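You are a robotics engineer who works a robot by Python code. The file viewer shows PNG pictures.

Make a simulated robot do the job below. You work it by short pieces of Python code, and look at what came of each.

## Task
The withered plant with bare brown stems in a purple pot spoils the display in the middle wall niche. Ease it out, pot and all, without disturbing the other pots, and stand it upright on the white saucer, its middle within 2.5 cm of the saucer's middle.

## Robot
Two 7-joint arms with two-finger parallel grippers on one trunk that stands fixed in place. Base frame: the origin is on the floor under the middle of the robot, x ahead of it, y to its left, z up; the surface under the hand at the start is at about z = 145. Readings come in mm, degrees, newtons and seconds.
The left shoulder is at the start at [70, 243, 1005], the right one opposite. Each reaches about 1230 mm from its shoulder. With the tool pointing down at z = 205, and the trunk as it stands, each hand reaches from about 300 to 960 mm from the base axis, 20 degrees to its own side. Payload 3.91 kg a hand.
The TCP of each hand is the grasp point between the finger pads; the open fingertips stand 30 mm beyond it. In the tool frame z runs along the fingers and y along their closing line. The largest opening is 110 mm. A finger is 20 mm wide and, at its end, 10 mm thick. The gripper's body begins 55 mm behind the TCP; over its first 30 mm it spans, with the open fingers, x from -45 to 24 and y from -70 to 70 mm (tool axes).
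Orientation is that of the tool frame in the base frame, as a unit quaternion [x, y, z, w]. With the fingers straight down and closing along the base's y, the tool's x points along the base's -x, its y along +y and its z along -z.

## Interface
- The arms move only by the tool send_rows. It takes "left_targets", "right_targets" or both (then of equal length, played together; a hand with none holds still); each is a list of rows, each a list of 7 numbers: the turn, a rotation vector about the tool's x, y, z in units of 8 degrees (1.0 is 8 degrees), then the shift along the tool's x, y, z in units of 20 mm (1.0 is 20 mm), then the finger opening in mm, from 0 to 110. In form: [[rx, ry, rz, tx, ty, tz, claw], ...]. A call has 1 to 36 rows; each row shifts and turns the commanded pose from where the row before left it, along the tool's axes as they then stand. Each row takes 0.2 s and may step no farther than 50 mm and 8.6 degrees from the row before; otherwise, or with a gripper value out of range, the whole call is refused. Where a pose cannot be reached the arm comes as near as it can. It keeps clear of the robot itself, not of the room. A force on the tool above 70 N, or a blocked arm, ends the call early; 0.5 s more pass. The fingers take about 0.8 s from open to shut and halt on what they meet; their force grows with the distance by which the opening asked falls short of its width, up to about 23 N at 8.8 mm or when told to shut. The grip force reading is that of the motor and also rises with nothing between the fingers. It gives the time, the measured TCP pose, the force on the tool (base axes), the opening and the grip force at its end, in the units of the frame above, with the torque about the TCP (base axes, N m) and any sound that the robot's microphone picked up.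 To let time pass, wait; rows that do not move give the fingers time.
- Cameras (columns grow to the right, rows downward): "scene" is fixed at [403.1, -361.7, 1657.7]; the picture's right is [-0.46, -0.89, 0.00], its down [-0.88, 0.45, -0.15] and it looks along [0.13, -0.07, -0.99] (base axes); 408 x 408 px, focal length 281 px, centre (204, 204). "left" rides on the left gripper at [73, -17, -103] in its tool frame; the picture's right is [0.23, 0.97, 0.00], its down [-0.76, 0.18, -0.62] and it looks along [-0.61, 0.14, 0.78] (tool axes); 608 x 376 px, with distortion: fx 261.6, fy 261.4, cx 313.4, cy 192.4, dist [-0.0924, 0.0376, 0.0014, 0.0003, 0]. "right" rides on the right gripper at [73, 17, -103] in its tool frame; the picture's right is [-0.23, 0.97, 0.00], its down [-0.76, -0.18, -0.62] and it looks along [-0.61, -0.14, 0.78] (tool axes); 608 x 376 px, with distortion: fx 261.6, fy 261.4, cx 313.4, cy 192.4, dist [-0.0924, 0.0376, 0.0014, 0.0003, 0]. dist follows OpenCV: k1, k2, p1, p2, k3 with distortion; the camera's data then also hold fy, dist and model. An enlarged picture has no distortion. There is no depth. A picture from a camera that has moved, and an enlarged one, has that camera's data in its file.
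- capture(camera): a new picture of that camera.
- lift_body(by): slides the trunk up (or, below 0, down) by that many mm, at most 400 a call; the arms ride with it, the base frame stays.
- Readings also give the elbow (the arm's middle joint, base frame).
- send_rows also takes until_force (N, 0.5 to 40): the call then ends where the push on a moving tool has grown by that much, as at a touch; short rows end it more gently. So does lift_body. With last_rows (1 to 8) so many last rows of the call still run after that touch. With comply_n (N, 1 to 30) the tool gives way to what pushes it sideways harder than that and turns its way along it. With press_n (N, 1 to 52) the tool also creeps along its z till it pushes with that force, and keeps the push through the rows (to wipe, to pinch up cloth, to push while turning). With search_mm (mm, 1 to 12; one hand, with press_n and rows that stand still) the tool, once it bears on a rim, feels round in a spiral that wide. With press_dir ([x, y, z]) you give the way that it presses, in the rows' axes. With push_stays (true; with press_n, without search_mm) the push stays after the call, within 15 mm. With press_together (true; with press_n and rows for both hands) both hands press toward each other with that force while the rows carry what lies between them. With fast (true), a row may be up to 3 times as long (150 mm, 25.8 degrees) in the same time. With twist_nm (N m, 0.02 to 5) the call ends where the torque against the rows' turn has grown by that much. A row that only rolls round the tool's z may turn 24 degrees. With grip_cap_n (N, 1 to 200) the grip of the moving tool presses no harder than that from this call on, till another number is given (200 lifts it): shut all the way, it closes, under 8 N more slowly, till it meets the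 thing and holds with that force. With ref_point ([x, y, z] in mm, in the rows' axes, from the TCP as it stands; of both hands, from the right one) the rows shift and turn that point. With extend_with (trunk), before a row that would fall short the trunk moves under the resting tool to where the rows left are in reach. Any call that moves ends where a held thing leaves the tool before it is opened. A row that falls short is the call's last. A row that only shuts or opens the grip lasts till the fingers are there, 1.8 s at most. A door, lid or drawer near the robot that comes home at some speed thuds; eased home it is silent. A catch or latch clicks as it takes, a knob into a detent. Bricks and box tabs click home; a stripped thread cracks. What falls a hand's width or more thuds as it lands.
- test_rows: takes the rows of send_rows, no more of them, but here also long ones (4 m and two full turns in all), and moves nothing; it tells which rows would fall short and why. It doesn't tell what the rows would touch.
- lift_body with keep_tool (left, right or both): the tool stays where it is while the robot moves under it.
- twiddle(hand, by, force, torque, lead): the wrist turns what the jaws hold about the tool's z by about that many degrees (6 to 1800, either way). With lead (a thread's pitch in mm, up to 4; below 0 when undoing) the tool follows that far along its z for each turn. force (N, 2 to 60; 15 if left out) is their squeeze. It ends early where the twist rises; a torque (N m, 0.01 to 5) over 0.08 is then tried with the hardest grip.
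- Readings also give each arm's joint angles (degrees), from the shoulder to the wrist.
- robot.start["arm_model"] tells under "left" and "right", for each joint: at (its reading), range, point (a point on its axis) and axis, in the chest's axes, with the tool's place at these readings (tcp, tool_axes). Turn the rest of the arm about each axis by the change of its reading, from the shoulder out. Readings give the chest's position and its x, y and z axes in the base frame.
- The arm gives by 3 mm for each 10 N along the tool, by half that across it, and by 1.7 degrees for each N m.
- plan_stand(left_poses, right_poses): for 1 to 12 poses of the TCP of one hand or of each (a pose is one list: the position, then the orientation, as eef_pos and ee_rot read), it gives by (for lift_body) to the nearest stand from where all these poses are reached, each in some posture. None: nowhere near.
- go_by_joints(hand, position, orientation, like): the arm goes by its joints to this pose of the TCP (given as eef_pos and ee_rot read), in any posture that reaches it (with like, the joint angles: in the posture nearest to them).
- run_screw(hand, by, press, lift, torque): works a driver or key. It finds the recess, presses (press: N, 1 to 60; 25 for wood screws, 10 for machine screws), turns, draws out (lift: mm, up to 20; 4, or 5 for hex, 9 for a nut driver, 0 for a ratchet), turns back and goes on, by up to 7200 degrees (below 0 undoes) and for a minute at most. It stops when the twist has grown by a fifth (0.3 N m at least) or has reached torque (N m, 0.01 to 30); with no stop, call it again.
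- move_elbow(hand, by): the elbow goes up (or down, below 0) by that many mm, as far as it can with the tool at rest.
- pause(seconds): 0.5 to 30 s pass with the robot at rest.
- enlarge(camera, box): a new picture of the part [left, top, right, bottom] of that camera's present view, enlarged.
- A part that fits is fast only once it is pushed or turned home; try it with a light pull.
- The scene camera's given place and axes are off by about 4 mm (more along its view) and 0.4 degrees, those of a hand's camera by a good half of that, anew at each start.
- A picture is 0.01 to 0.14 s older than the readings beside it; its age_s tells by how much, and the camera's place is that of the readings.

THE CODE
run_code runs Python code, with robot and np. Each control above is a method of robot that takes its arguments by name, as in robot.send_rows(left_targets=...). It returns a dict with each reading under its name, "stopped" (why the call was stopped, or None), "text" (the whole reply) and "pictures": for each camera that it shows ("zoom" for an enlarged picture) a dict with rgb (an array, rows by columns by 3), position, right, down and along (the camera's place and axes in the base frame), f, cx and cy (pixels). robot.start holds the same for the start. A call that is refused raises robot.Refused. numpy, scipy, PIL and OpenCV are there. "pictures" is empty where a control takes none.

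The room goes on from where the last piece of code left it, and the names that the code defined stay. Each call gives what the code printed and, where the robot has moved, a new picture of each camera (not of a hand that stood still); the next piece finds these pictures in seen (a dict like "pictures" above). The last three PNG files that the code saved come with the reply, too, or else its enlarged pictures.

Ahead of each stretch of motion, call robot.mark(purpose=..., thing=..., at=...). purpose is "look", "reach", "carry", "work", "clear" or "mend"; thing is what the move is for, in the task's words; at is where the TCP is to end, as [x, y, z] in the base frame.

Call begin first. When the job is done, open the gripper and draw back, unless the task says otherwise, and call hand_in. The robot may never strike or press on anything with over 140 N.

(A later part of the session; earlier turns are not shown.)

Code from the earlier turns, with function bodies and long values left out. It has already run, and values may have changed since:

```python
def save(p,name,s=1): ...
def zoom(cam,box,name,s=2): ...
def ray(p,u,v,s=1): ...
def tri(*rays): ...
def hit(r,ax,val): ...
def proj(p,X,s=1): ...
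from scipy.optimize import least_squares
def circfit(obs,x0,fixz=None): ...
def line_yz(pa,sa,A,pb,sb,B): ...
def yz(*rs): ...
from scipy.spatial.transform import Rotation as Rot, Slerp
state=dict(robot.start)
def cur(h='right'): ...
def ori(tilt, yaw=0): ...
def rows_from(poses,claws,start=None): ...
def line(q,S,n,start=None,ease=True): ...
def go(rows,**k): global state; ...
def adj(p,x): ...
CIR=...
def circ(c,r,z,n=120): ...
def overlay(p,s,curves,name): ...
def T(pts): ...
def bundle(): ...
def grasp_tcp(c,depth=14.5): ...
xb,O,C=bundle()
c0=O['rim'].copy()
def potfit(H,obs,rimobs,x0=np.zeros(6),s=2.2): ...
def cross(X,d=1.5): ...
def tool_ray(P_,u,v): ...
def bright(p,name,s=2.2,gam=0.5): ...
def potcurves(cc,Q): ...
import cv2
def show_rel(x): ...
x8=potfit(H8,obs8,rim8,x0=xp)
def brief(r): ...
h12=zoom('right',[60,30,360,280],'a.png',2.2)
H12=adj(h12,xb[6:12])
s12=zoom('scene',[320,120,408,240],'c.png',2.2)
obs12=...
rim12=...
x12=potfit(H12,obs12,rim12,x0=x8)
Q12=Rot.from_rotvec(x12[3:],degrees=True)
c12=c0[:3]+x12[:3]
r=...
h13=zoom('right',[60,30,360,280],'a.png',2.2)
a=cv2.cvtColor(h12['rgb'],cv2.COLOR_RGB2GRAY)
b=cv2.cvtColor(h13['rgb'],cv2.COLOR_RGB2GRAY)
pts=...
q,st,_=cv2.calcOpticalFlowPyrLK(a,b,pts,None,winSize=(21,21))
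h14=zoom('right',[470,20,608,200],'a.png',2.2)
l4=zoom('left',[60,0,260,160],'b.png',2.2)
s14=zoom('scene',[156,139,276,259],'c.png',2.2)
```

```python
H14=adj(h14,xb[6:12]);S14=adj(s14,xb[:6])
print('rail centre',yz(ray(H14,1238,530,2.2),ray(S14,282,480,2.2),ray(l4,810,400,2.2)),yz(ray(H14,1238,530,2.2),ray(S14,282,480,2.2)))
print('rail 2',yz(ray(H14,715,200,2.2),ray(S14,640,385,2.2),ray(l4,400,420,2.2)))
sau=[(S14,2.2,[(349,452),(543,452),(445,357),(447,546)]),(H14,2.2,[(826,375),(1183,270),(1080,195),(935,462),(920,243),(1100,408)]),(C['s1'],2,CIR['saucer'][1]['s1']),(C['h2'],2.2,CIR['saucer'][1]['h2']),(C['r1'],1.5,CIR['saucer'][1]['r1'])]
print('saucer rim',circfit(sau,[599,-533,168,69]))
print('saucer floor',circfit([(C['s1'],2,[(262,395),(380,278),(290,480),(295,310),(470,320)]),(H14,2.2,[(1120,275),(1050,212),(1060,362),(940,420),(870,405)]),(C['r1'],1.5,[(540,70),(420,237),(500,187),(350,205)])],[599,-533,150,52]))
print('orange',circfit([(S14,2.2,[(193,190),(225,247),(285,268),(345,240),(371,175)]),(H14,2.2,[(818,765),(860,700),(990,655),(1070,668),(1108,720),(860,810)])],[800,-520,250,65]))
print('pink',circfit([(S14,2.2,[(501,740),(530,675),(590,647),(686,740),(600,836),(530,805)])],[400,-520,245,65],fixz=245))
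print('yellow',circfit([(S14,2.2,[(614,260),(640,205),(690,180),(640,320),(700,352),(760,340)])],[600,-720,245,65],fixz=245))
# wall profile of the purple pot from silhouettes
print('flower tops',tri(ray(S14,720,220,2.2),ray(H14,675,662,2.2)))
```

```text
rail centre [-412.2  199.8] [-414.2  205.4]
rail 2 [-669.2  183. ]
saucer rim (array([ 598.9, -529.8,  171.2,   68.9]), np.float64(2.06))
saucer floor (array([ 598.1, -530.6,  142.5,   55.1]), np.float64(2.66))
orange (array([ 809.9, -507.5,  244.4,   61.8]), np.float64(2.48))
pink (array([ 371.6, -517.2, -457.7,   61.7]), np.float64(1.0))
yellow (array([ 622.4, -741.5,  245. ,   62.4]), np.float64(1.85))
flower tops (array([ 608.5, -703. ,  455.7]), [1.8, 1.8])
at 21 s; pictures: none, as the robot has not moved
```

```python
def track(prev,new,pts):
    a=cv2.cvtColor(prev['rgb'],cv2.COLOR_RGB2GRAY);b=cv2.cvtColor(new['rgb'],cv2.COLOR_RGB2GRAY)
    P_=np.array([(np.array(v)+0.5)/2.2-0.5 for v in pts.values()],np.float32).reshape(-1,1,2)
    q,st,_=cv2.calcOpticalFlowPyrLK(a,b,P_,None,winSize=(21,21),maxLevel=3)
    return {k:tuple((q[i,0]+0.5)*2.2-0.5) for i,k in enumerate(pts) if st[i]}
p,R=cur()
robot.mark(purpose='mend',thing='withered plant in the purple pot',at=[round(float(v),1) for v in p+[0,3,-1]])
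# sign of a turn that leans the hand outward, in tool axes
print((R.inv()*(Rot.from_euler('x',-8,degrees=True)*R)).as_rotvec(degrees=True))
r=robot.send_rows(right_targets=[[0.25,0,0,0,0,0,0]]*4+[[0,0,0,0,0,0,0]]*3,ref_point=[0,0,20]);state.update(r);brief(r)
h15=zoom('right',[60,30,360,280],'a.png',2.2)
```

```text
[ 7.99992007 -0.02869547  0.02134175]
{'stopped': None, 'clock': 22.1, 'right_eef_pos': [364.7, -855.0, 833.1], 'right_ee_rot': [0.003, 0.969, -0.245, 0.001], 'right_wrist_force': [0.0, 0.8, -3.4], 'right_mean force': [0.08, 1.67, -3.08], 'right_torque': [0.17, -0.02, 0.0], 'right_finger_gap': 14.5, 'right_gripper_force': 22.8, 'right_joint angles': [34.8, 125.0, -61.1, 119.0, 74.8, -62.2, 13.8], 'right_elbow': [-79.4, -704.3, 1246.3]}
at 22 s; pictures: scene, right, a.png
```

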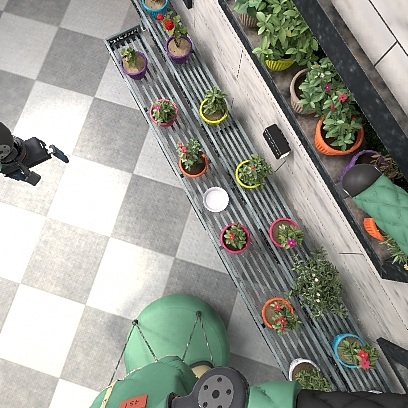

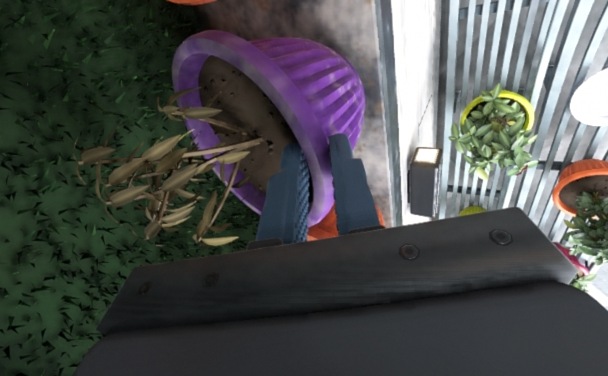

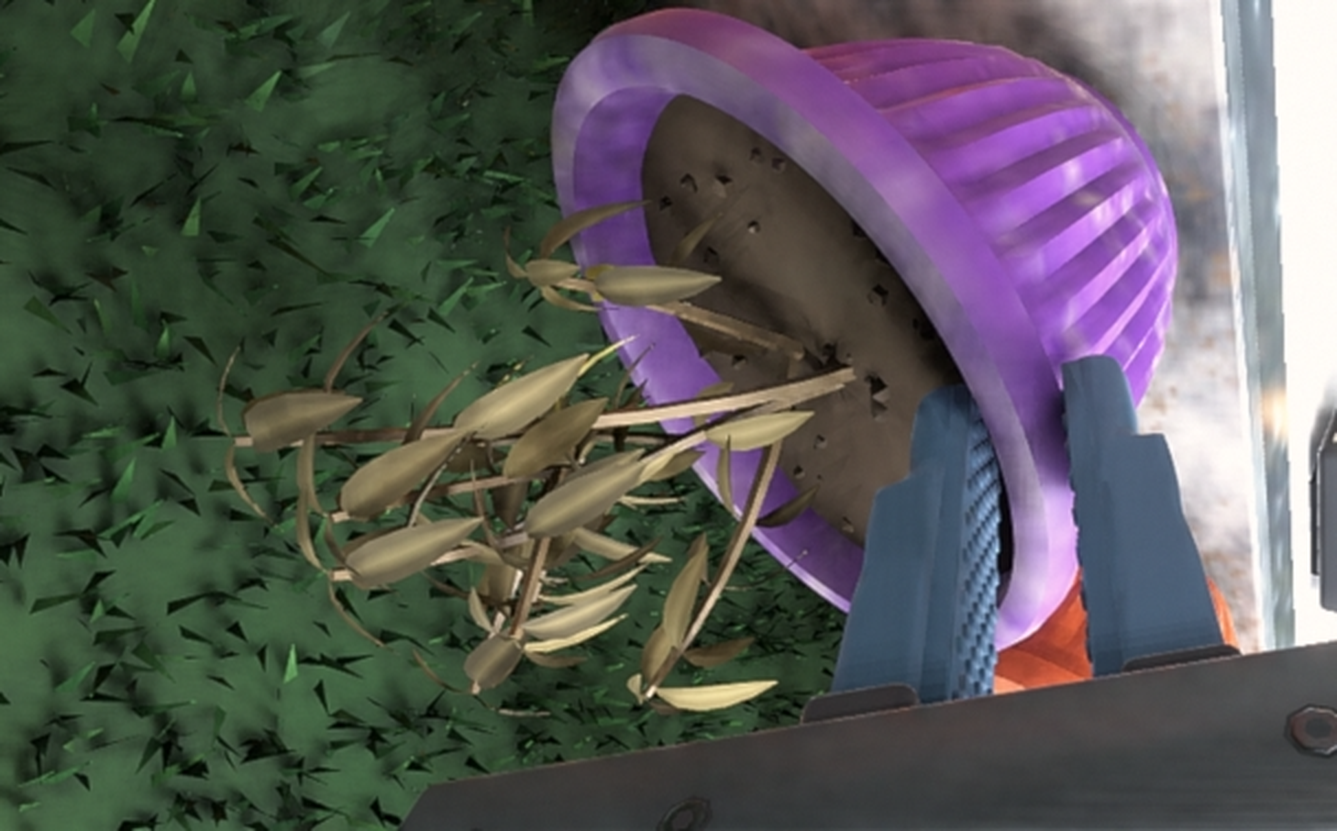

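```python
H15=adj(h15,xb[6:12])
obs15={'stem':(851,374),'p1':(876,384),'q1':(878,294),'q4':(753,227),'t3':(777,683),'t2':(645,695),'t4':(518,637),'t5':(335,576),'t1':(236,441)}
rim15=[(H15,[(573,150),(590,110),(640,86),(700,100),(780,155),(850,222),(920,305),(975,400),(1008,490),(1012,570),(790,570),(740,515)])]
x15=potfit(H15,obs15,rim15,x0=x12);show_rel(x15)
Q15=Rot.from_rotvec(x15[3:],degrees=True);c15=c0[:3]+x15[:3]
p,R=cur()
for n,v in (('outer tip',[0,9,30]),('inner tip',[0,-9,30])): print(n,Q15.inv().apply(p+R.apply(v)-c15).round(1))
for v in ([0,-41,-100],[0,41,-100],[0,0,-45]): print(v,(c15+Q15.apply(v)).round(1))
cv=potcurves(c15,Q15)
for hh in (-25,-40,-55,-70,-85): cv.append((c15+Q15.apply(circ([0,0],69.4+0.284*hh,hh)),'white'))
overlay(H15,2.2,cv,'a.png')
cv=[]
cq=c0[:3]
for hh in (-25,-40,-55,-70,-85,-100): cv.append((cq+circ([0,0],69.4+0.284*hh,hh),'white'))
overlay(C['h1'],2.2,cv,'b.png')
```

```text
centre [ 365.1 -930.1  809. ] shift [  1.7 -17.2   6.4] rot [10.2 -0.3  0.4] res 3.7 0.81
inner top [ 364.7 -866.5  820.5] tool [ 0.  -4.1 16.5]
outer top [ 364.6 -858.8  821.9] tool [ 0.1  2.  11.7]
collar bottom [ 364.7 -855.7  810.3] tool [ 0.1 10.3 20.4]
soil [ 364.8 -873.2  803. ] tool [-0.1 -1.7 35.1]
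centre [ 365.1 -930.1  809. ] tool [ -0.7 -54.7  56.9]
outer tip [  0.   66.5 -18.7]
inner tip [-0.1 52.5 -7.5]
[0, -41, -100] [ 365.9 -952.7  703.3]
[0, 41, -100] [ 365.4 -872.   717.9]
[0, 0, -45] [ 365.4 -922.1  764.7]
at 22 s; pictures: a.png, b.png
```

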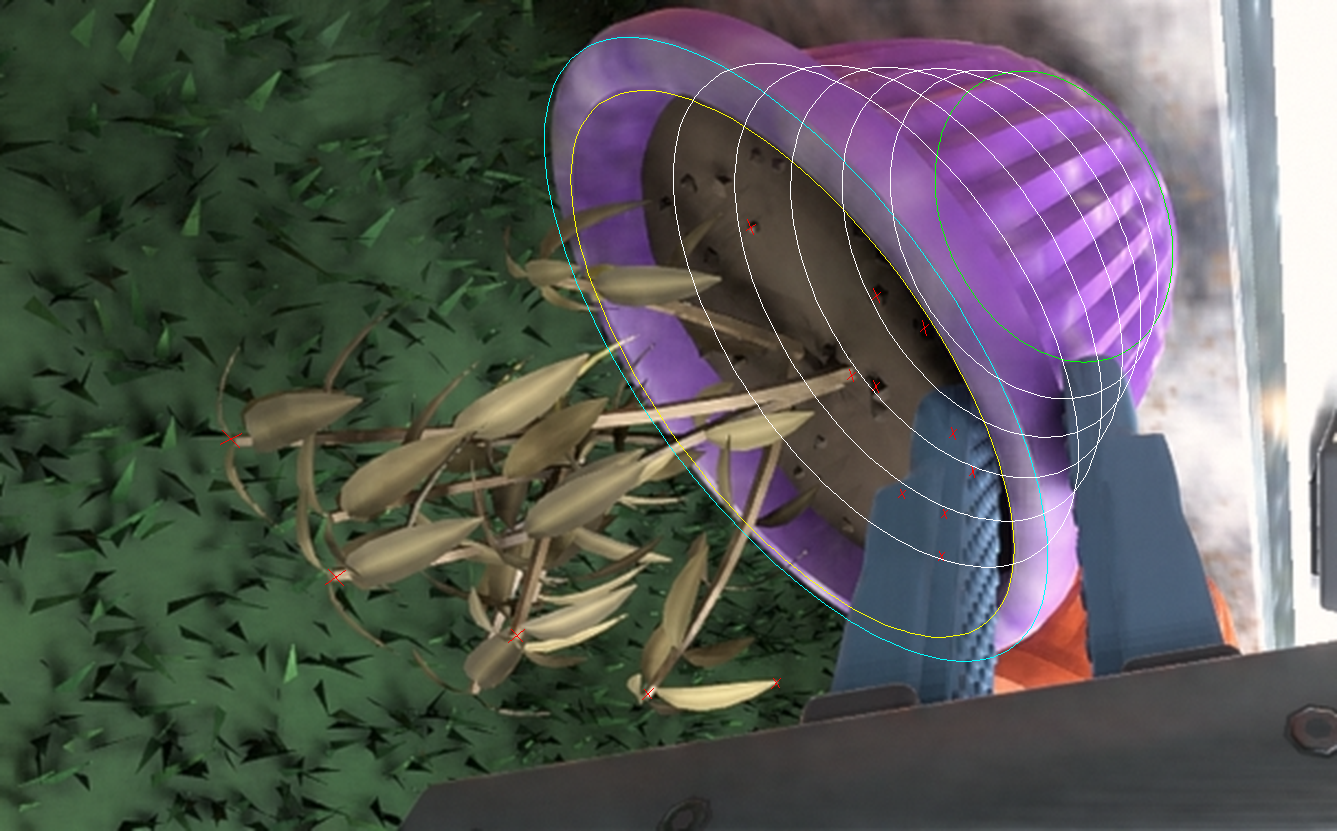

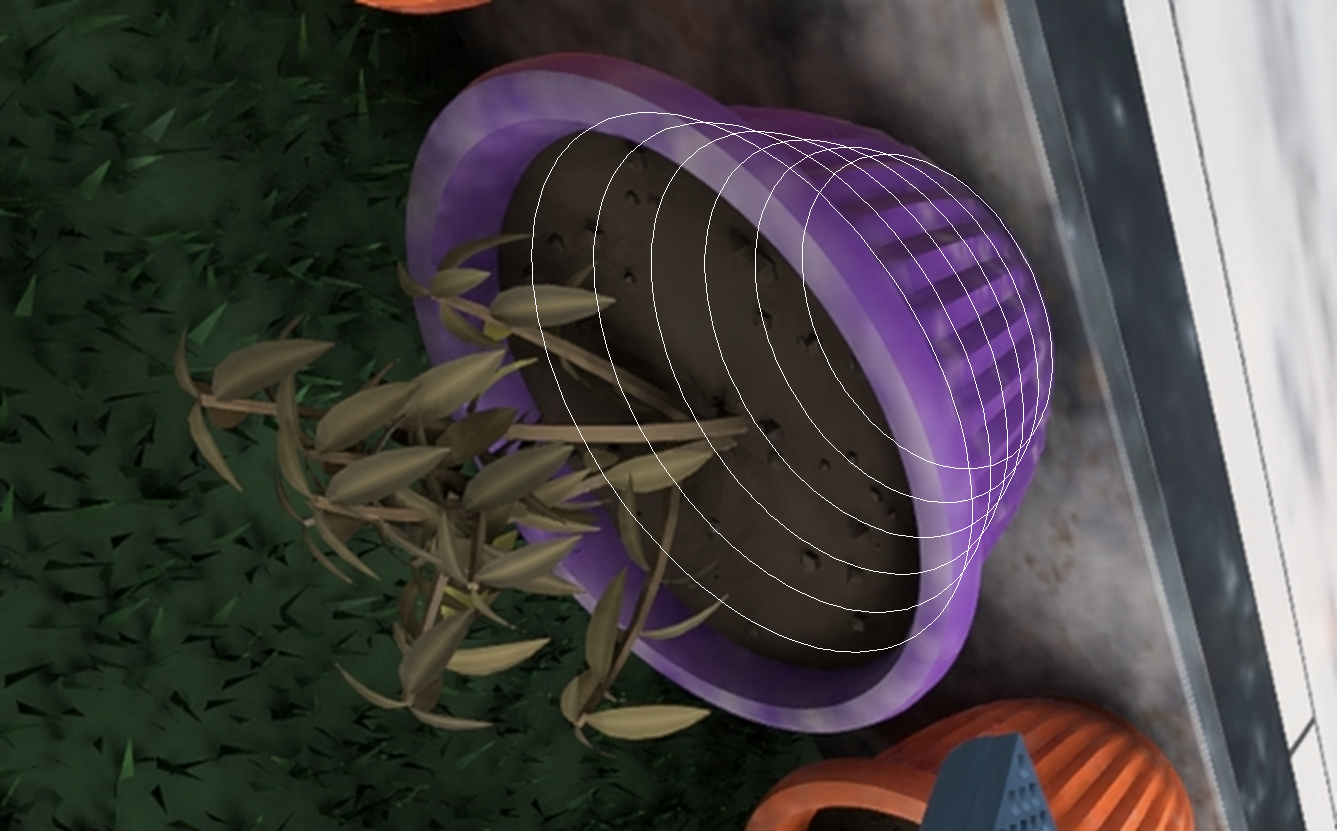

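```python
def profile(sets):
    hs=np.arange(-10,-111,-10)
    for P_,cc_,Q_,pts in sets:
        best=np.full(len(hs),999.)
        pts=np.array(pts,float)
        dense=np.concatenate([np.linspace(pts[i],pts[i+1],8) for i in range(len(pts)-1)])
        for uv in dense:
            o,d=ray(P_,*uv,2.2);o=Q_.inv().apply(o-cc_);d=Q_.inv().apply(d)
            rr=np.array([np.hypot(*(o+d*(h-o[2])/d[2])[:2]) for h in hs]);best=np.minimum(best,rr)
        print(dict(zip(hs.tolist(),best.round(1).tolist())))
I=Rot.identity()
profile([(C['h1'],c0[:3],I,[(730,105),(790,110),(840,119),(880,130),(940,165),(1000,222),(1040,290),(1055,360),(1048,430),(1030,475),(985,555)]),
(H15,c15,Q15,[(808,49),(870,41),(940,39),(1000,46),(1060,72),(1110,110),(1150,160),(1175,220),(1177,280),(1163,350),(1140,402)]),
(H12,c12,Q12,[(790,62),(860,58),(940,64),(1000,88),(1060,124),(1100,170),(1125,230),(1129,290),(1122,360)])])
```

```text
{-10: 74.9, -20: 69.2, -30: 64.5, -40: 60.8, -50: 58.2, -60: 55.7, -70: 53.3, -80: 50.6, -90: 46.1, -100: 40.0, -110: 32.9}
{-10: 75.4, -20: 68.6, -30: 63.7, -40: 61.2, -50: 59.6, -60: 57.4, -70: 54.3, -80: 51.5, -90: 47.1, -100: 40.7, -110: 33.6}
{-10: 74.7, -20: 69.0, -30: 64.4, -40: 61.2, -50: 59.1, -60: 57.0, -70: 53.7, -80: 49.7, -90: 45.6, -100: 40.3, -110: 34.2}
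at 22 s; pictures: none, as the robot has not moved
```

```python
p,R=cur()
robot.mark(purpose='mend',thing='withered plant in the purple pot',at=[round(float(v),1) for v in p+[0,2.5,-1.5]])
r=robot.send_rows(right_targets=[[0.15,0,0,0,0,0,0]]*7+[[0,0,0,0,0,0,0]]*2,ref_point=[0,0,21],twist_nm=0.14);state.update(r);brief(r)
h16=zoom('right',[60,30,360,280],'a.png',2.2)
H16=adj(h16,xb[6:12])
obs16=track(h15,h16,obs15)
x16=potfit(H16,obs16,[],x0=x15);show_rel(x16)
print(cur()[1].apply([0,0,1]))
```

```text
{'stopped': None, 'clock': 24.8, 'right_eef_pos': [364.2, -851.9, 832.3], 'right_ee_rot': [0.004, 0.95, -0.313, 0.0], 'right_wrist_force': [0.5, -0.3, -3.6], 'right_mean force': [-0.14, 0.94, -3.13], 'right_torque': [0.17, -0.06, 0.01], 'right_finger_gap': 14.4, 'right_gripper_force': 23.1, 'right_joint angles': [32.8, 124.8, -60.8, 121.9, 64.3, -64.6, 22.2], 'right_elbow': [-71.3, -704.3, 1251.3]}
centre [ 363.8 -928.8  810. ] shift [  0.4 -15.9   7.4] rot [ 9.  -0.6 -1.4] res 7.9 2.31
inner top [ 365.3 -864.9  820.2] tool [-1.1 -3.3 17.5]
outer top [ 365.4 -857.2  821.4] tool [-1.3  2.2 12. ]
collar bottom [ 365.6 -854.4  809.7] tool [-1.4 11.5 19.7]
soil [ 365.2 -872.   802.8] tool [-1.1  1.3 35.7]
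centre [ 363.8 -928.8  810. ] tool [ -0.1 -48.6  63.6]
[-0.00250279 -0.59441171 -0.80415698]
at 25 s; pictures: scene, right, a.png
```

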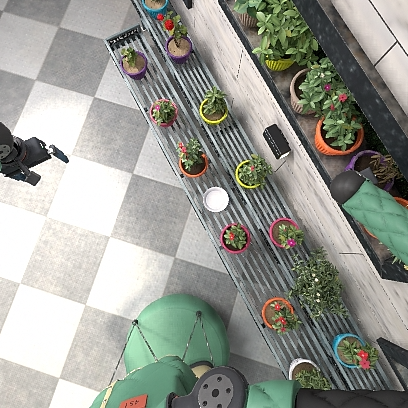

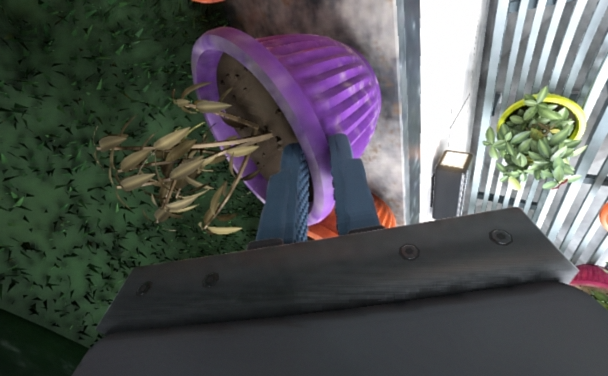

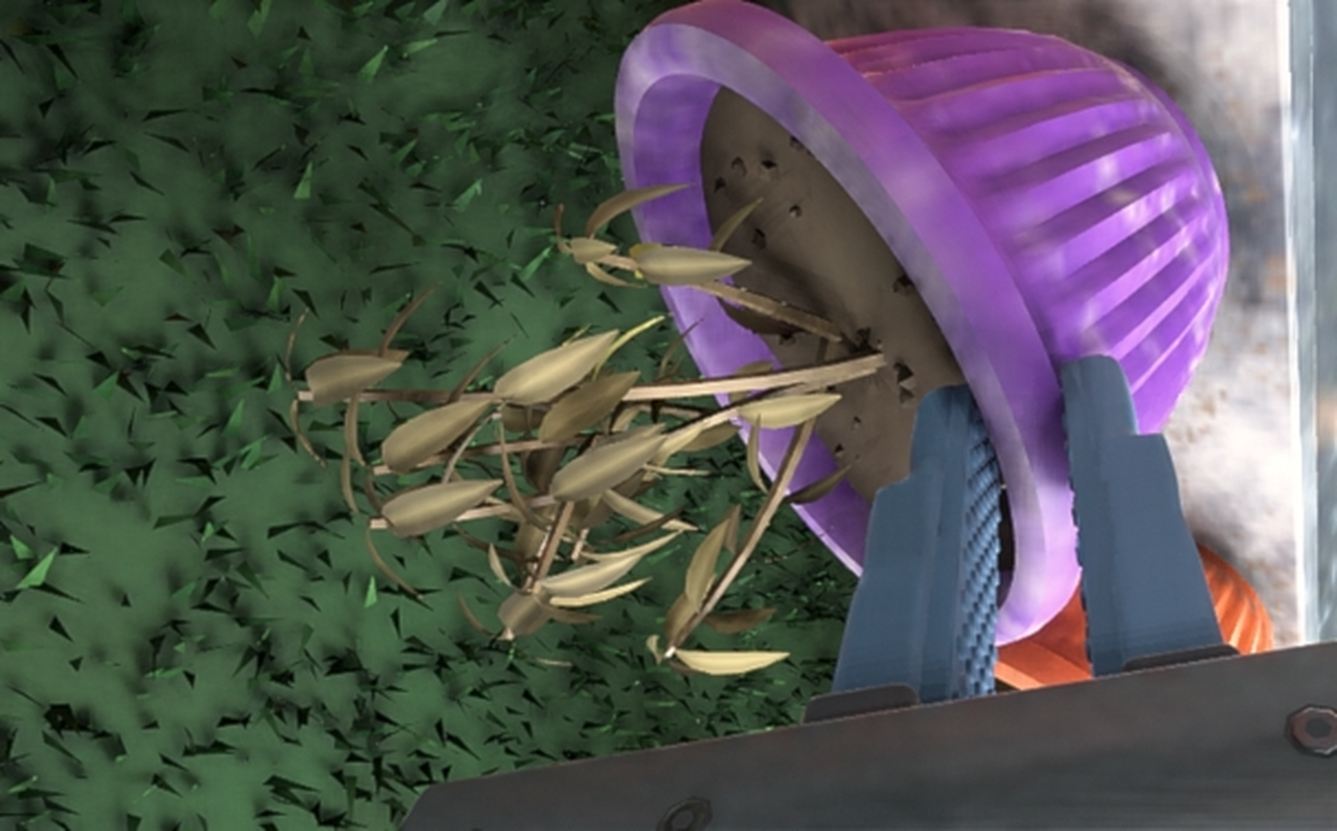

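```python
p,R=cur()
obs16={'stem':(880,361),'p1':(903,372),'q1':(903,284),'q4':(795,210),'t3':(789,656),'t2':(665,655),'t4':(535,587),'t5':(372,524),'t1':(300,396)}
rim16=[(H16,[(633,140),(645,98),(685,74),(740,93),(800,146),(870,228),(930,315),(978,405),(1008,490),(1013,565)])]
x16=potfit(H16,obs16,rim16,x0=x15);show_rel(x16)
Q16=Rot.from_rotvec(x16[3:],degrees=True);c16=c0[:3]+x16[:3]
edge=c16+Q16.apply([0,-42,-100]);bead=p+R.apply([0,0,21]);print(edge,bead)
tilt0=np.degrees(np.arctan2(-R.apply([0,0,1])[1],-R.apply([0,0,1])[2]));print(tilt0)
n=9;P=[]
for i in range(1,n+1):
    t=i/n;t=0.4*t+0.6*(0.5-0.5*np.cos(np.pi*t))
    b=edge+Rot.from_euler('x',-x16[3]*t,degrees=True).apply(bead-edge)
    S=Rot.from_euler('x',(tilt0-20)*t,degrees=True)*R
    P.append((b-S.apply([0,0,21-3*t]),S))
print(P[-1][0])
```

```text
centre [ 363.6 -928.7  809.7] shift [  0.2 -15.8   7.1] rot [10.1 -0.4  1.2] res 0.8 0.47
inner top [ 362.3 -865.   821.1] tool [ 1.9 -3.9 16.8]
outer top [ 362.1 -857.4  822.5] tool [ 2.1  1.4 11.2]
collar bottom [ 362.1 -854.3  810.8] tool [ 2.1 10.9 18.7]
soil [ 362.5 -871.8  803.6] tool [ 1.6  1.  34.9]
centre [ 363.6 -928.7  809.7] tool [  0.1 -48.4  63.8]
[ 364.93968784 -952.50043692  703.92322016] [ 364.14744149 -864.38264592  815.41270334]
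36.47083826046203
[ 364.19249164 -840.02867421  815.13334765]
at 25 s; pictures: none, as the robot has not moved
```

```python
P[-1]=(P[-1][0]-[0,0,0.8],P[-1][1]);P+=[P[-1]]*2
robot.mark(purpose='mend',thing='withered plant in the purple pot',at=[round(float(v),1) for v in P[-1][0]])
r=robot.send_rows(right_targets=rows_from(P,[0]*len(P)));state.update(r);brief(r)
h17=zoom('right',[60,30,360,280],'a.png',2.2)
s17=zoom('scene',[320,120,408,240],'c.png',2.2)
```

```text
{'stopped': None, 'clock': 27.2, 'right_eef_pos': [364.4, -841.9, 816.1], 'right_ee_rot': [0.003, 0.984, -0.178, -0.003], 'right_wrist_force': [-0.2, 2.4, 1.5], 'right_mean force': [-0.14, 2.25, 0.74], 'right_torque': [-0.03, 0.02, -0.05], 'right_finger_gap': 13.8, 'right_gripper_force': 23.3, 'right_joint angles': [35.6, 124.0, -62.1, 117.7, 83.1, -61.1, 8.8], 'right_elbow': [-74.8, -710.3, 1237.9]}
at 27 s; pictures: scene, right, a.png, c.png
```

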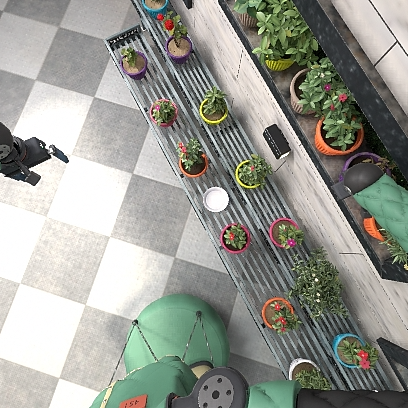

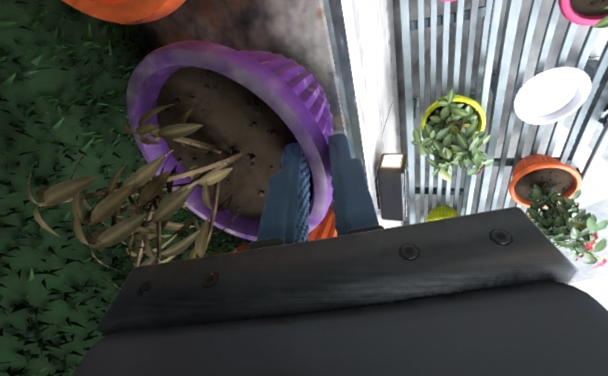

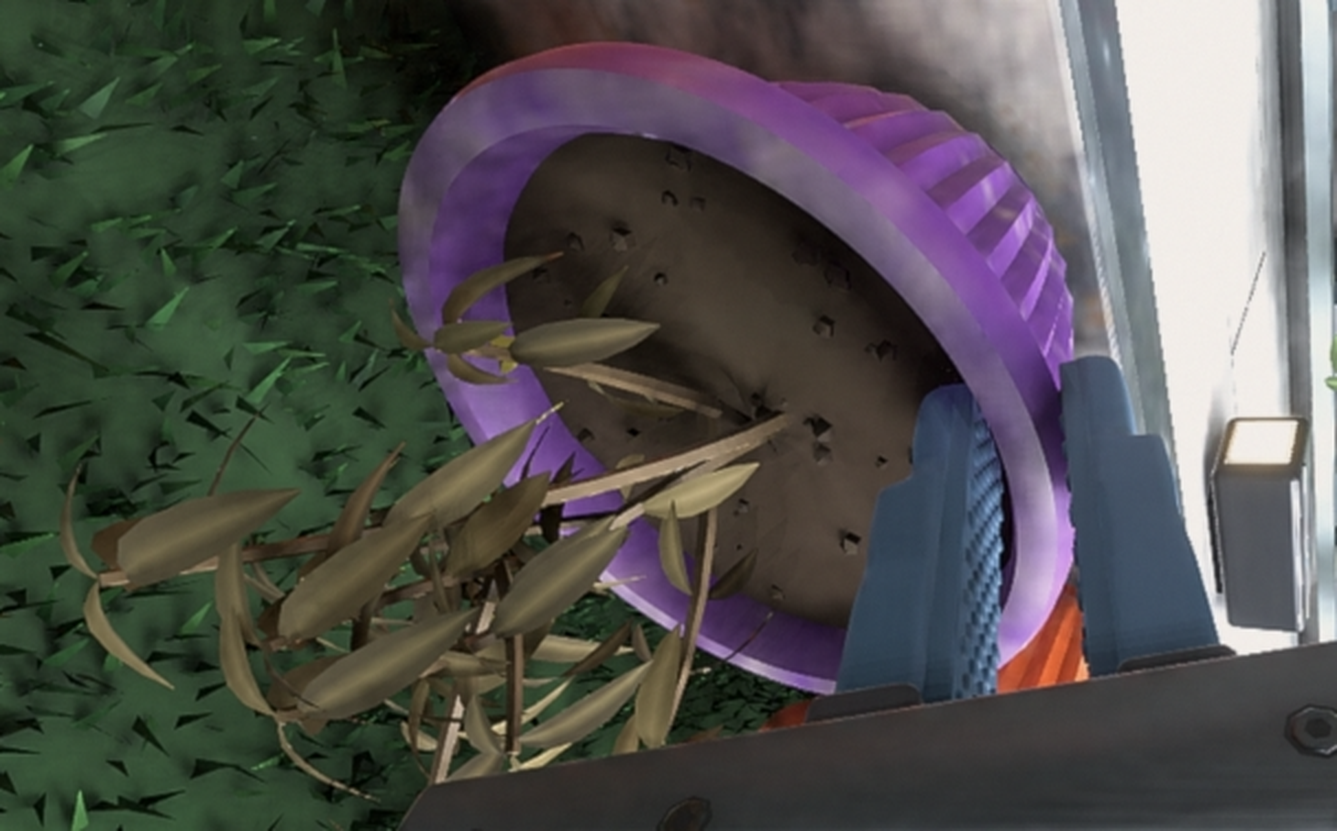

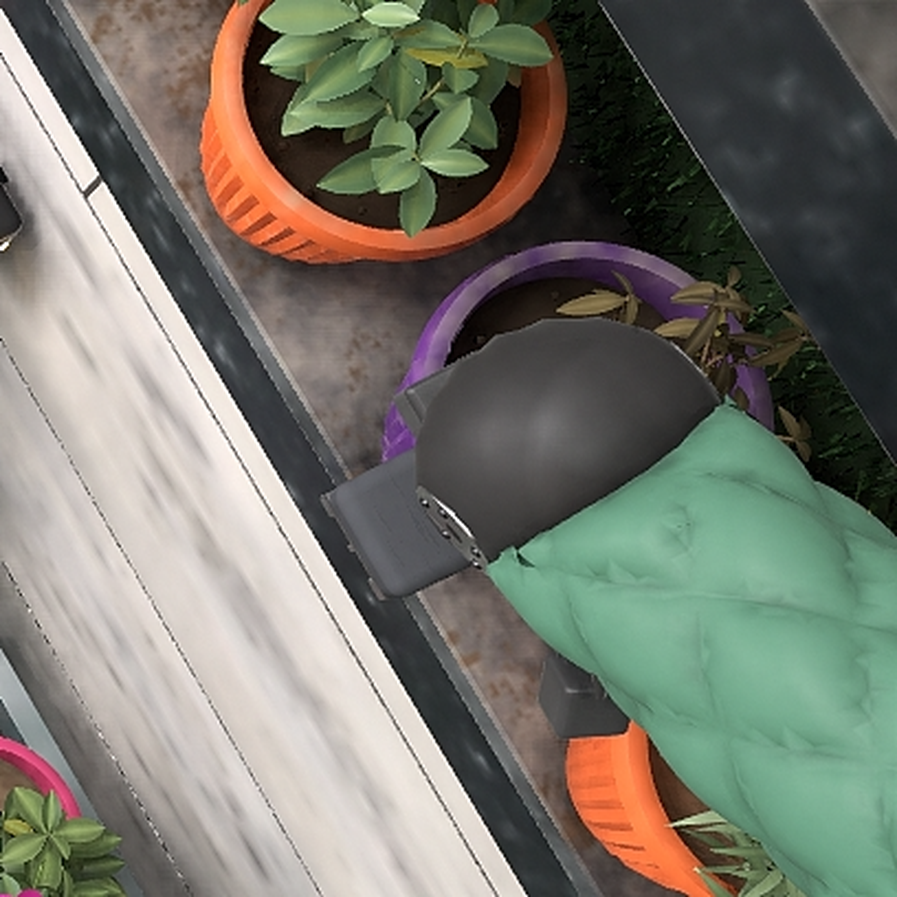

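```python
p,R=cur()
robot.mark(purpose='mend',thing='withered plant in the purple pot',at=[round(float(v),1) for v in p+R.apply([0,0,28])])
r=robot.send_rows(right_targets=[[0,0,0,0,0,0,28]]);state.update(r);brief(r)
r=robot.send_rows(right_targets=[[0,0,0,0,0,0.1,28]]*14,until_force=3);state.update(r);brief(r)
h18=zoom('right',[60,30,360,280],'a.png',2.2)
s18=zoom('scene',[320,120,408,240],'c.png',2.2)
```

```text
{'stopped': None, 'clock': 29.0, 'right_eef_pos': [364.5, -841.3, 817.1], 'right_ee_rot': [0.004, 0.985, -0.175, -0.006], 'right_wrist_force': [0.0, 0.1, 0.6], 'right_mean force': [-0.19, -0.42, -1.47], 'right_torque': [-0.01, 0.04, -0.02], 'right_finger_gap': 27.4, 'right_gripper_force': 0.1, 'right_joint angles': [35.6, 124.0, -61.9, 117.6, 83.7, -61.4, 8.6], 'right_elbow': [-77.3, -709.9, 1240.1]}
{'stopped': "stopped in row 4 (right hand): the force on the tool changed by as much as was asked; the commanded pose now lies on the row's line, as far along as the tool got", 'clock': 30.4, 'right_eef_pos': [366.4, -843.6, 808.3], 'right_ee_rot': [0.002, 0.985, -0.175, -0.001], 'right_wrist_force': [-0.2, -0.1, -0.3], 'right_torque': [0.0, -0.02, 0.03], 'right_finger_gap': 27.4, 'right_gripper_force': 0.4, 'right_joint angles': [35.5, 123.7, -62.5, 117.4, 82.9, -60.4, 8.6], 'right_elbow': [-74.9, -711.5, 1239.6]}
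at 30 s; pictures: scene, right, a.png, c.png
```

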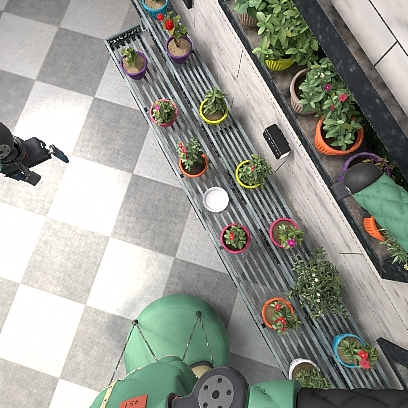

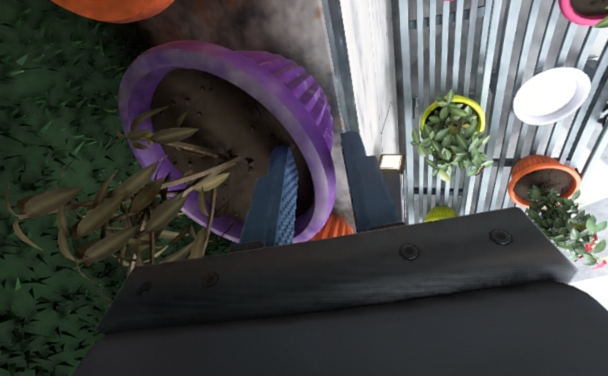

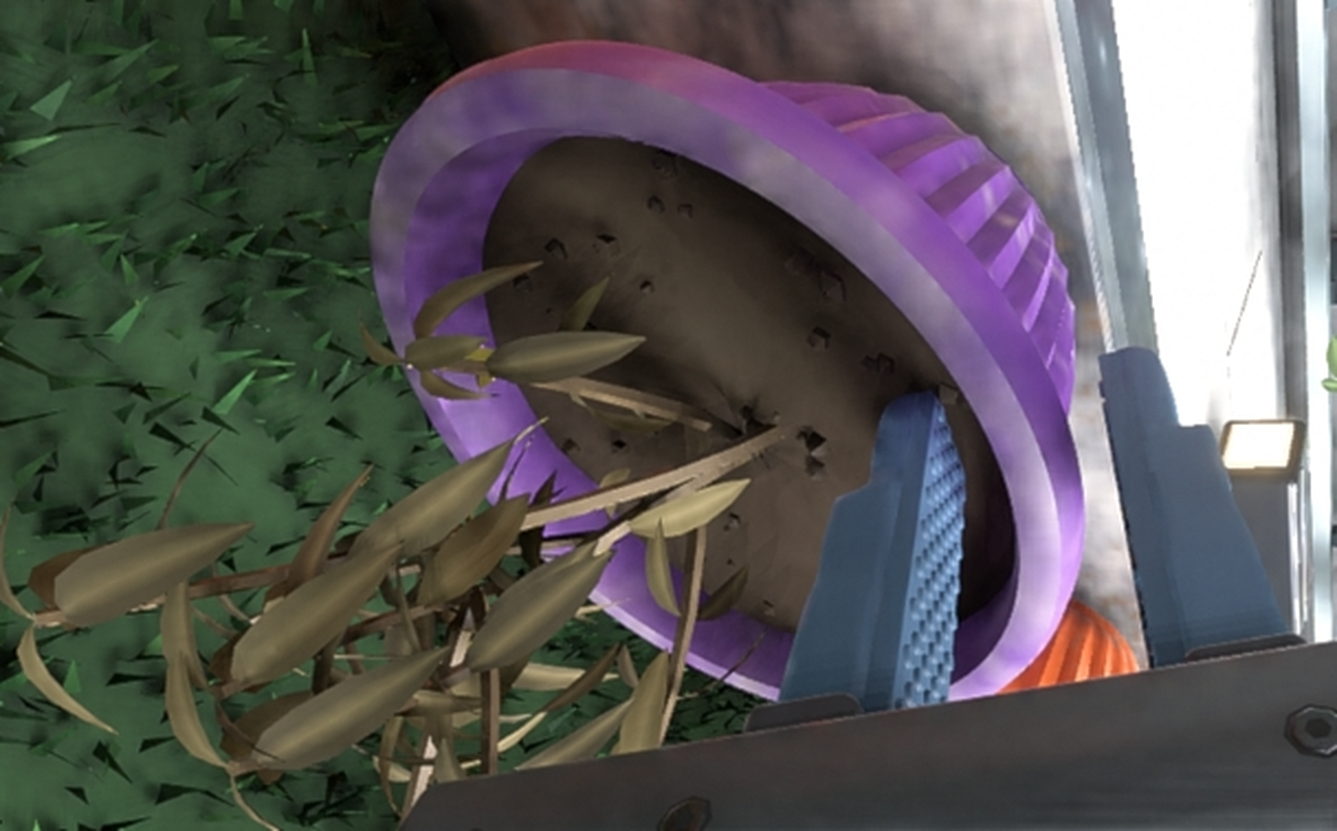

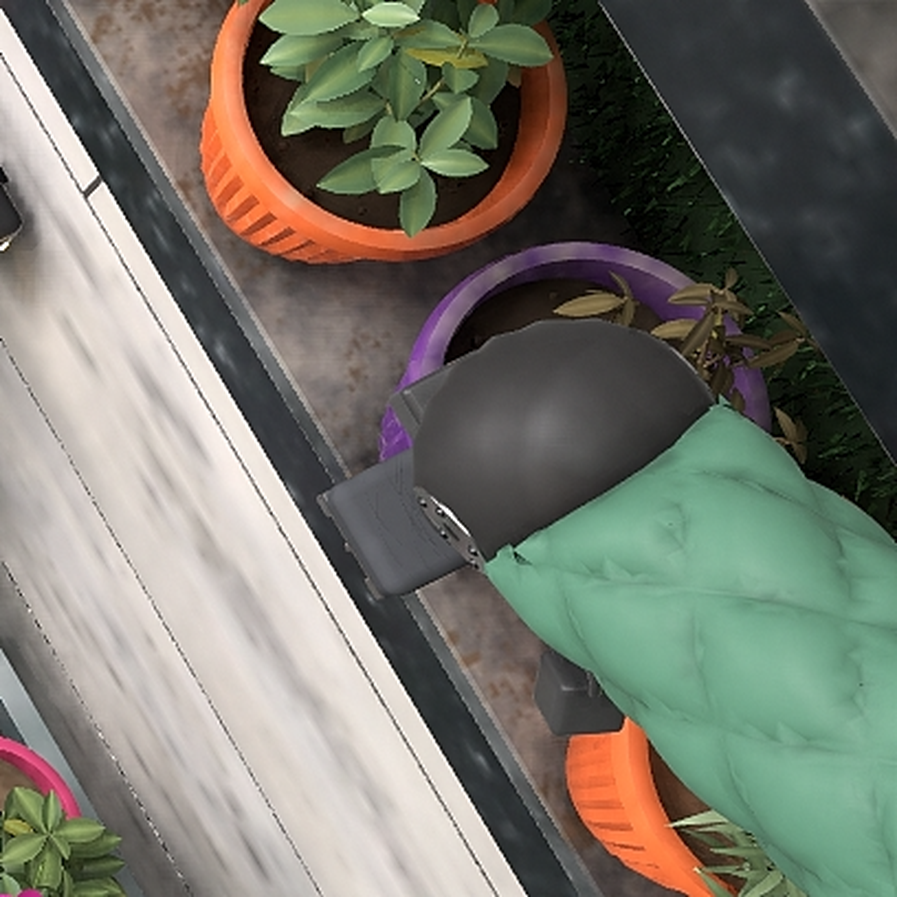

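```python
AM=robot.start['arm_model']
def fk(h,q,chest=None):
    m=AM[h];Rm=np.eye(3);t=np.zeros(3);pts=[];axs=[]
    for i in range(7):
        a=np.array(m['axis'][i],float);a/=np.linalg.norm(a);p_=np.array(m['point'][i],float)
        pts.append(Rm@p_+t);axs.append(Rm@a)
        Ri=Rot.from_rotvec(a*np.radians(q[i]-m['at'][i])).as_matrix()
        t=Rm@(p_-Ri@p_)+t;Rm=Rm@Ri
    tcp=Rm@np.array(m['tcp'])+t;T_=Rm@np.array(m['tool_axes']).T
    ch=np.array(state['chest position'] if chest is None else chest,float);A=np.array(state['chest axes']).T
    return ch+A@tcp,Rot.from_matrix(A@T_),ch+np.array(pts)@A.T,np.array(axs)@A.T
for h in('right','left'):
    a,b,pts,_=fk(h,state[h+'_joint angles']);print(h,a.round(),state[h+'_eef_pos'],(b.inv()*cur(h)[1]).magnitude()*57.3,pts.round(),state[h+'_elbow'])
def ik(h,pos,R_,q0,chest=None,w=0.02,elbow=None):
    rg=np.array(AM[h]['range']);q0=np.clip(q0,rg[:,0]+.01,rg[:,1]-.01)
    def res(q):
        a,b,pts,_=fk(h,q,chest);r=[*(a-pos),*(300*(b.inv()*R_).as_rotvec()),*(w*(q-q0))]
        if elbow is not None: r+=list(0.02*(pts[3]-elbow))
        return r
    f=least_squares(res,q0,bounds=(rg[:,0],rg[:,1]),max_nfev=60);return f.x,np.linalg.norm(f.fun[:6])
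def frame(z,x):
    z=np.array(z,float);z/=np.linalg.norm(z);x=np.array(x,float);x-=z*(x@z);x/=np.linalg.norm(x)
    return Rot.from_matrix(np.stack([x,np.cross(z,x),z],1))
def fork(head,al):
    h_=np.radians(head);a=np.radians(al)
    return frame([np.cos(h_)*np.cos(a),np.sin(h_)*np.cos(a),-np.sin(a)],[0,0,1])
def hinge(az,tilt,side,lean=0):
    a=np.radians(az);rad=np.array([np.cos(a),np.sin(a),0]);tan=np.array([-np.sin(a),np.cos(a),0])
    z=-rad*np.tan(np.radians(tilt))-tan*np.tan(np.radians(lean))-[0,0,1]
    return frame(z,side*tan)
def stand(l=None,r=None):
    k={}
    if l:k['left_poses']=[[*map(float,p_),*map(float,R_.as_quat())] for p_,R_ in l]
    if r:k['right_poses']=[[*map(float,p_),*map(float,R_.as_quat())] for p_,R_ in r]
    return robot.plan_stand(**k)['text']
print('niche fork',stand(r=[([364,-895,726],fork(-90,0))]))
print('floor fork',stand(r=[([640,-220,30],fork(0,20))]))
print('left to niche',stand(l=[([364,-760,690],fork(-90,0))]))
def pair(c_,z,az,tl=22,tr=12):
    a=np.radians(az);rad=np.array([np.cos(a),np.sin(a),0])
    return (np.array([*c_,z])+70*rad,hinge(az,tl,1)),(np.array([*c_,z])-70*rad,hinge(az+180,tr,-1))
for az in (45,60,75):
    L1,R1=pair((650,-220),112,az);L2,R2=pair((599,-530),262,az);L3,R3=pair((599,-530),360,az)
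    print(az,stand([L1,L2,L3],[R1,R2,R3]))
```

```text
right [ 358. -840.  818.] [366.4, -843.6, 808.3] 0.6569830532506054 [[  68. -156. 1006.]
 [  68. -242. 1006.]
 [  15. -377. 1079.]
 [ -77. -711. 1238.]
 [  64. -755. 1167.]
 [ 357. -773.  996.]
 [ 357. -793.  945.]] [-74.9, -711.5, 1239.6]
left [788. -59. 926.] [796.1, -62.5, 917.5] 0.5398117930578031 [[  68.  156. 1006.]
 [  68.  243. 1006.]
 [ 220.  285.  972.]
 [ 589.  352.  907.]
 [ 676.  227.  969.]
 [ 787.  -59. 1116.]
 [ 787.  -59. 1061.]] [591.9, 350.1, 904.4]
niche fork by: 0.0
floor fork by: -200.0
left to niche by: None
45 by: -400.0
60 by: -400.0
75 by: -400.0
at 30 s; pictures: scene
```

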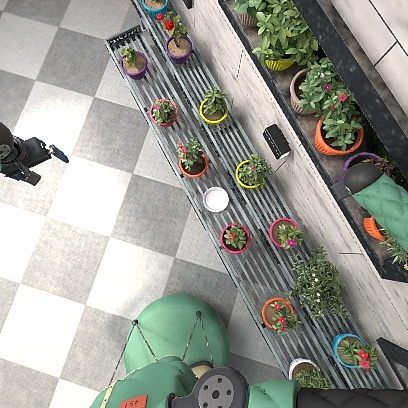

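```python
H18=adj(h18,xb[6:12])
obs18={'stem':(783,432),'p1':(811,438),'q1':(818,339),'q2':(879,362),'q4':(647,287),'t5':(232,768),'t1':(33,620)}
rim18=[(H18,[(405,260),(420,190),(470,143),(550,128),(640,140),(730,176),(820,233),(900,305),(965,395),(1005,490),(1017,570),(1000,650),(720,665)])]
x18=potfit(H18,obs18,rim18,x0=x16*np.array([1,1,1,0,0,0]));show_rel(x18)
def swivels(h,pos,R_,dz,n=60,seed=0):
    ch=np.array(state['chest position'])*[1,1,0]+[0,0,1005+dz];rg=np.array(AM[h]['range']);rs=np.random.RandomState(seed);out=[]
    for i in range(n):
        q,e=ik(h,np.array(pos,float),R_,rs.uniform(rg[:,0],rg[:,1]),ch,w=0.003)
        if e<1.5: out.append((fk(h,q,ch)[2][3].round(),q.round()))
    return sorted(out,key=lambda t:t[0][2])
for nm,h,(pos,R_),dz in [('niche fork','right',([364,-895,726],fork(-90,0)),0),('floor fork','right',([640,-220,30],fork(0,20)),-250),('R saucer','right',pair((599,-530),262,60)[1],-350),('L saucer','left',pair((599,-530),262,60)[0],-350),('L floor','left',pair((650,-220),112,60)[0],-350)]:
    print(nm)
    for e,q in swivels(h,pos,R_,dz,n=25)[::2]: print('   ',e,q)
```

```text
centre [ 365.6 -911.9  802.9] shift [2.2 1.  0.3] rot [0.2 0.3 1.2] res 1.3 0.54
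inner top [ 364.2 -847.2  803.1] tool [ 2.2 -1.6  6.1]
outer top [ 364.  -839.4  803.1] tool [2.4 5.7 3.4]
collar bottom [ 364.  -838.3  791.1] tool [ 2.4 10.8 14.3]
soil [ 364.3 -856.8  787.1] tool [ 2.  -5.1 24.5]
centre [ 365.6 -911.9  802.9] tool [  0.5 -62.2  28.6]
niche fork
    [ 147. -329.  477.] [  6.   6.  58. 116. 132.  44.  36.]
    [ 204. -297.  484.] [ 13.   2.  63. 116. 133.  38.  28.]
    [ -21. -462.  518.] [ -13.   21.   45.  116.  -47.  -64. -122.]
    [ -69. -518.  559.] [-21.  28.  42. 116. 136.  71.  66.]
    [ 391. -230.  571.] [ 36.  -5.  81. 116. -23. -22. 165.]
    [ 416. -226.  591.] [ 40.  -6.  84. 116. 164.  21. -25.]
    [-106. -573.  613.] [ -28.   35.   39.  116.  -41.  -78. -106.]
    [-130. -634.  688.] [-37.  44.  36. 116. -35. -85. -97.]
    [ 537. -235.  734.] [  61.   -5.  101.  116. -151.   24.  -87.]
    [ 546. -240.  752.] [ 63.  -4. 103. 116.  32. -25.  88.]
    [ 102. -764. 1148.] [  -4.  109.  -51.  116.   12. -101.  -31.]
    [ 410. -607. 1215.] [ -54.  140.  -37.  116. -142.   82. -172.]
floor fork
    [ -23. -235.  221.] [ -14.   -1.   -2.   93.  -11.  -10. -170.]
    [ -23. -211.  222.] [-14.  -3.   1.  93.   5. -10. 172.]
    [ -17. -156.  227.] [-13. -10.   8.  93.  33. -12. 137.]
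    [ -13. -134.  231.] [ -13.  -12.   10.   93. -140.   14.  -53.]
    [  23. -412.  243.] [ -9.  20. -24.  93. 124.  25.  77.]
    [  39. -439.  251.] [ -7.  23. -29.  93. -57. -28. -98.]
    [  91. -501.  280.] [ -1.  31. -42.  93. -57. -37. -87.]
    [ 161. -551.  320.] [  9.  38. -59.  93. -54. -46. -77.]
    [ 285. -581.  393.] [ 31.  43. -90.  93. -47. -61. -62.]
    [ 316. -579.  412.] [ 36.  42. -98.  93. 136.  64. 121.]
R saucer
    [ 103. -563.  220.] [  -0.   35.   22.  112. -130.  115. -149.]
    [  87. -596.  245.] [  -2.   39.   20.  112.   54. -111.   34.]
    [  60. -676.  331.] [  -8.   52.   14.  112. -115.   98. -138.]
    [ 495. -139.  339.] [  52.  -15.   76.  112.  -50. -115.  -55.]
    [ 527. -128.  391.] [ 59. -16.  83. 112. 124. 109. 120.]
    [  94. -781.  602.] [-11.  86.  -9. 112.  86. -63.  51.]
    [ 107. -782.  634.] [  38.   89.  -61.  112.  -92.   59. -129.]
    [ 109. -782.  639.] [  77.   89. -101.  112.   89.  -59.   51.]
    [ 604. -217.  732.] [100.  -6. 124. 112.  96.  67. 105.]
    [ 422. -549.  927.] [ -48.  147.  -23.  112. -146.  -17.  -43.]
L saucer
    [414.   5. 314.] [ 43. -23. -52.  66.  41. -97.  34.]
    [463.  39. 346.] [  50.  -19.  -63.   66. -126.   90. -140.]
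    [504.  62. 390.] [ 57. -16. -73.  66.  66. -83.  44.]
    [530.  73. 430.] [  63.  -14.  -81.   66. -105.   77. -134.]
    [549.  77. 471.] [  69.  -14.  -88.   66.  -97.   71. -133.]
    [566.  74. 526.] [  76.  -14.  -98.   66.  -86.   64. -132.]
    [574.  57. 597.] [  85.  -16. -110.   66.  -71.   54. -135.]
L floor
    [335. 205. 186.] [  26.   -2.  -38.   84.   37. -101.   15.]
    [366. 245. 203.] [  31.    3.  -45.   84. -135.   97. -160.]
    [379. 261. 213.] [  32.    5.  -48.   84. -132.   95. -158.]
    [448. 322. 278.] [  43.   12.  -66.   84. -117.   83. -150.]
    [511. 351. 363.] [  56.   15.  -84.   84. -104.   70. -146.]
    [558. 347. 451.] [  68.   15. -101.   84.  -92.   58. -144.]
    [573. 339. 484.] [  72.   14. -107.   84.  -87.   54. -144.]
at 30 s; pictures: none, as the robot has not moved
```

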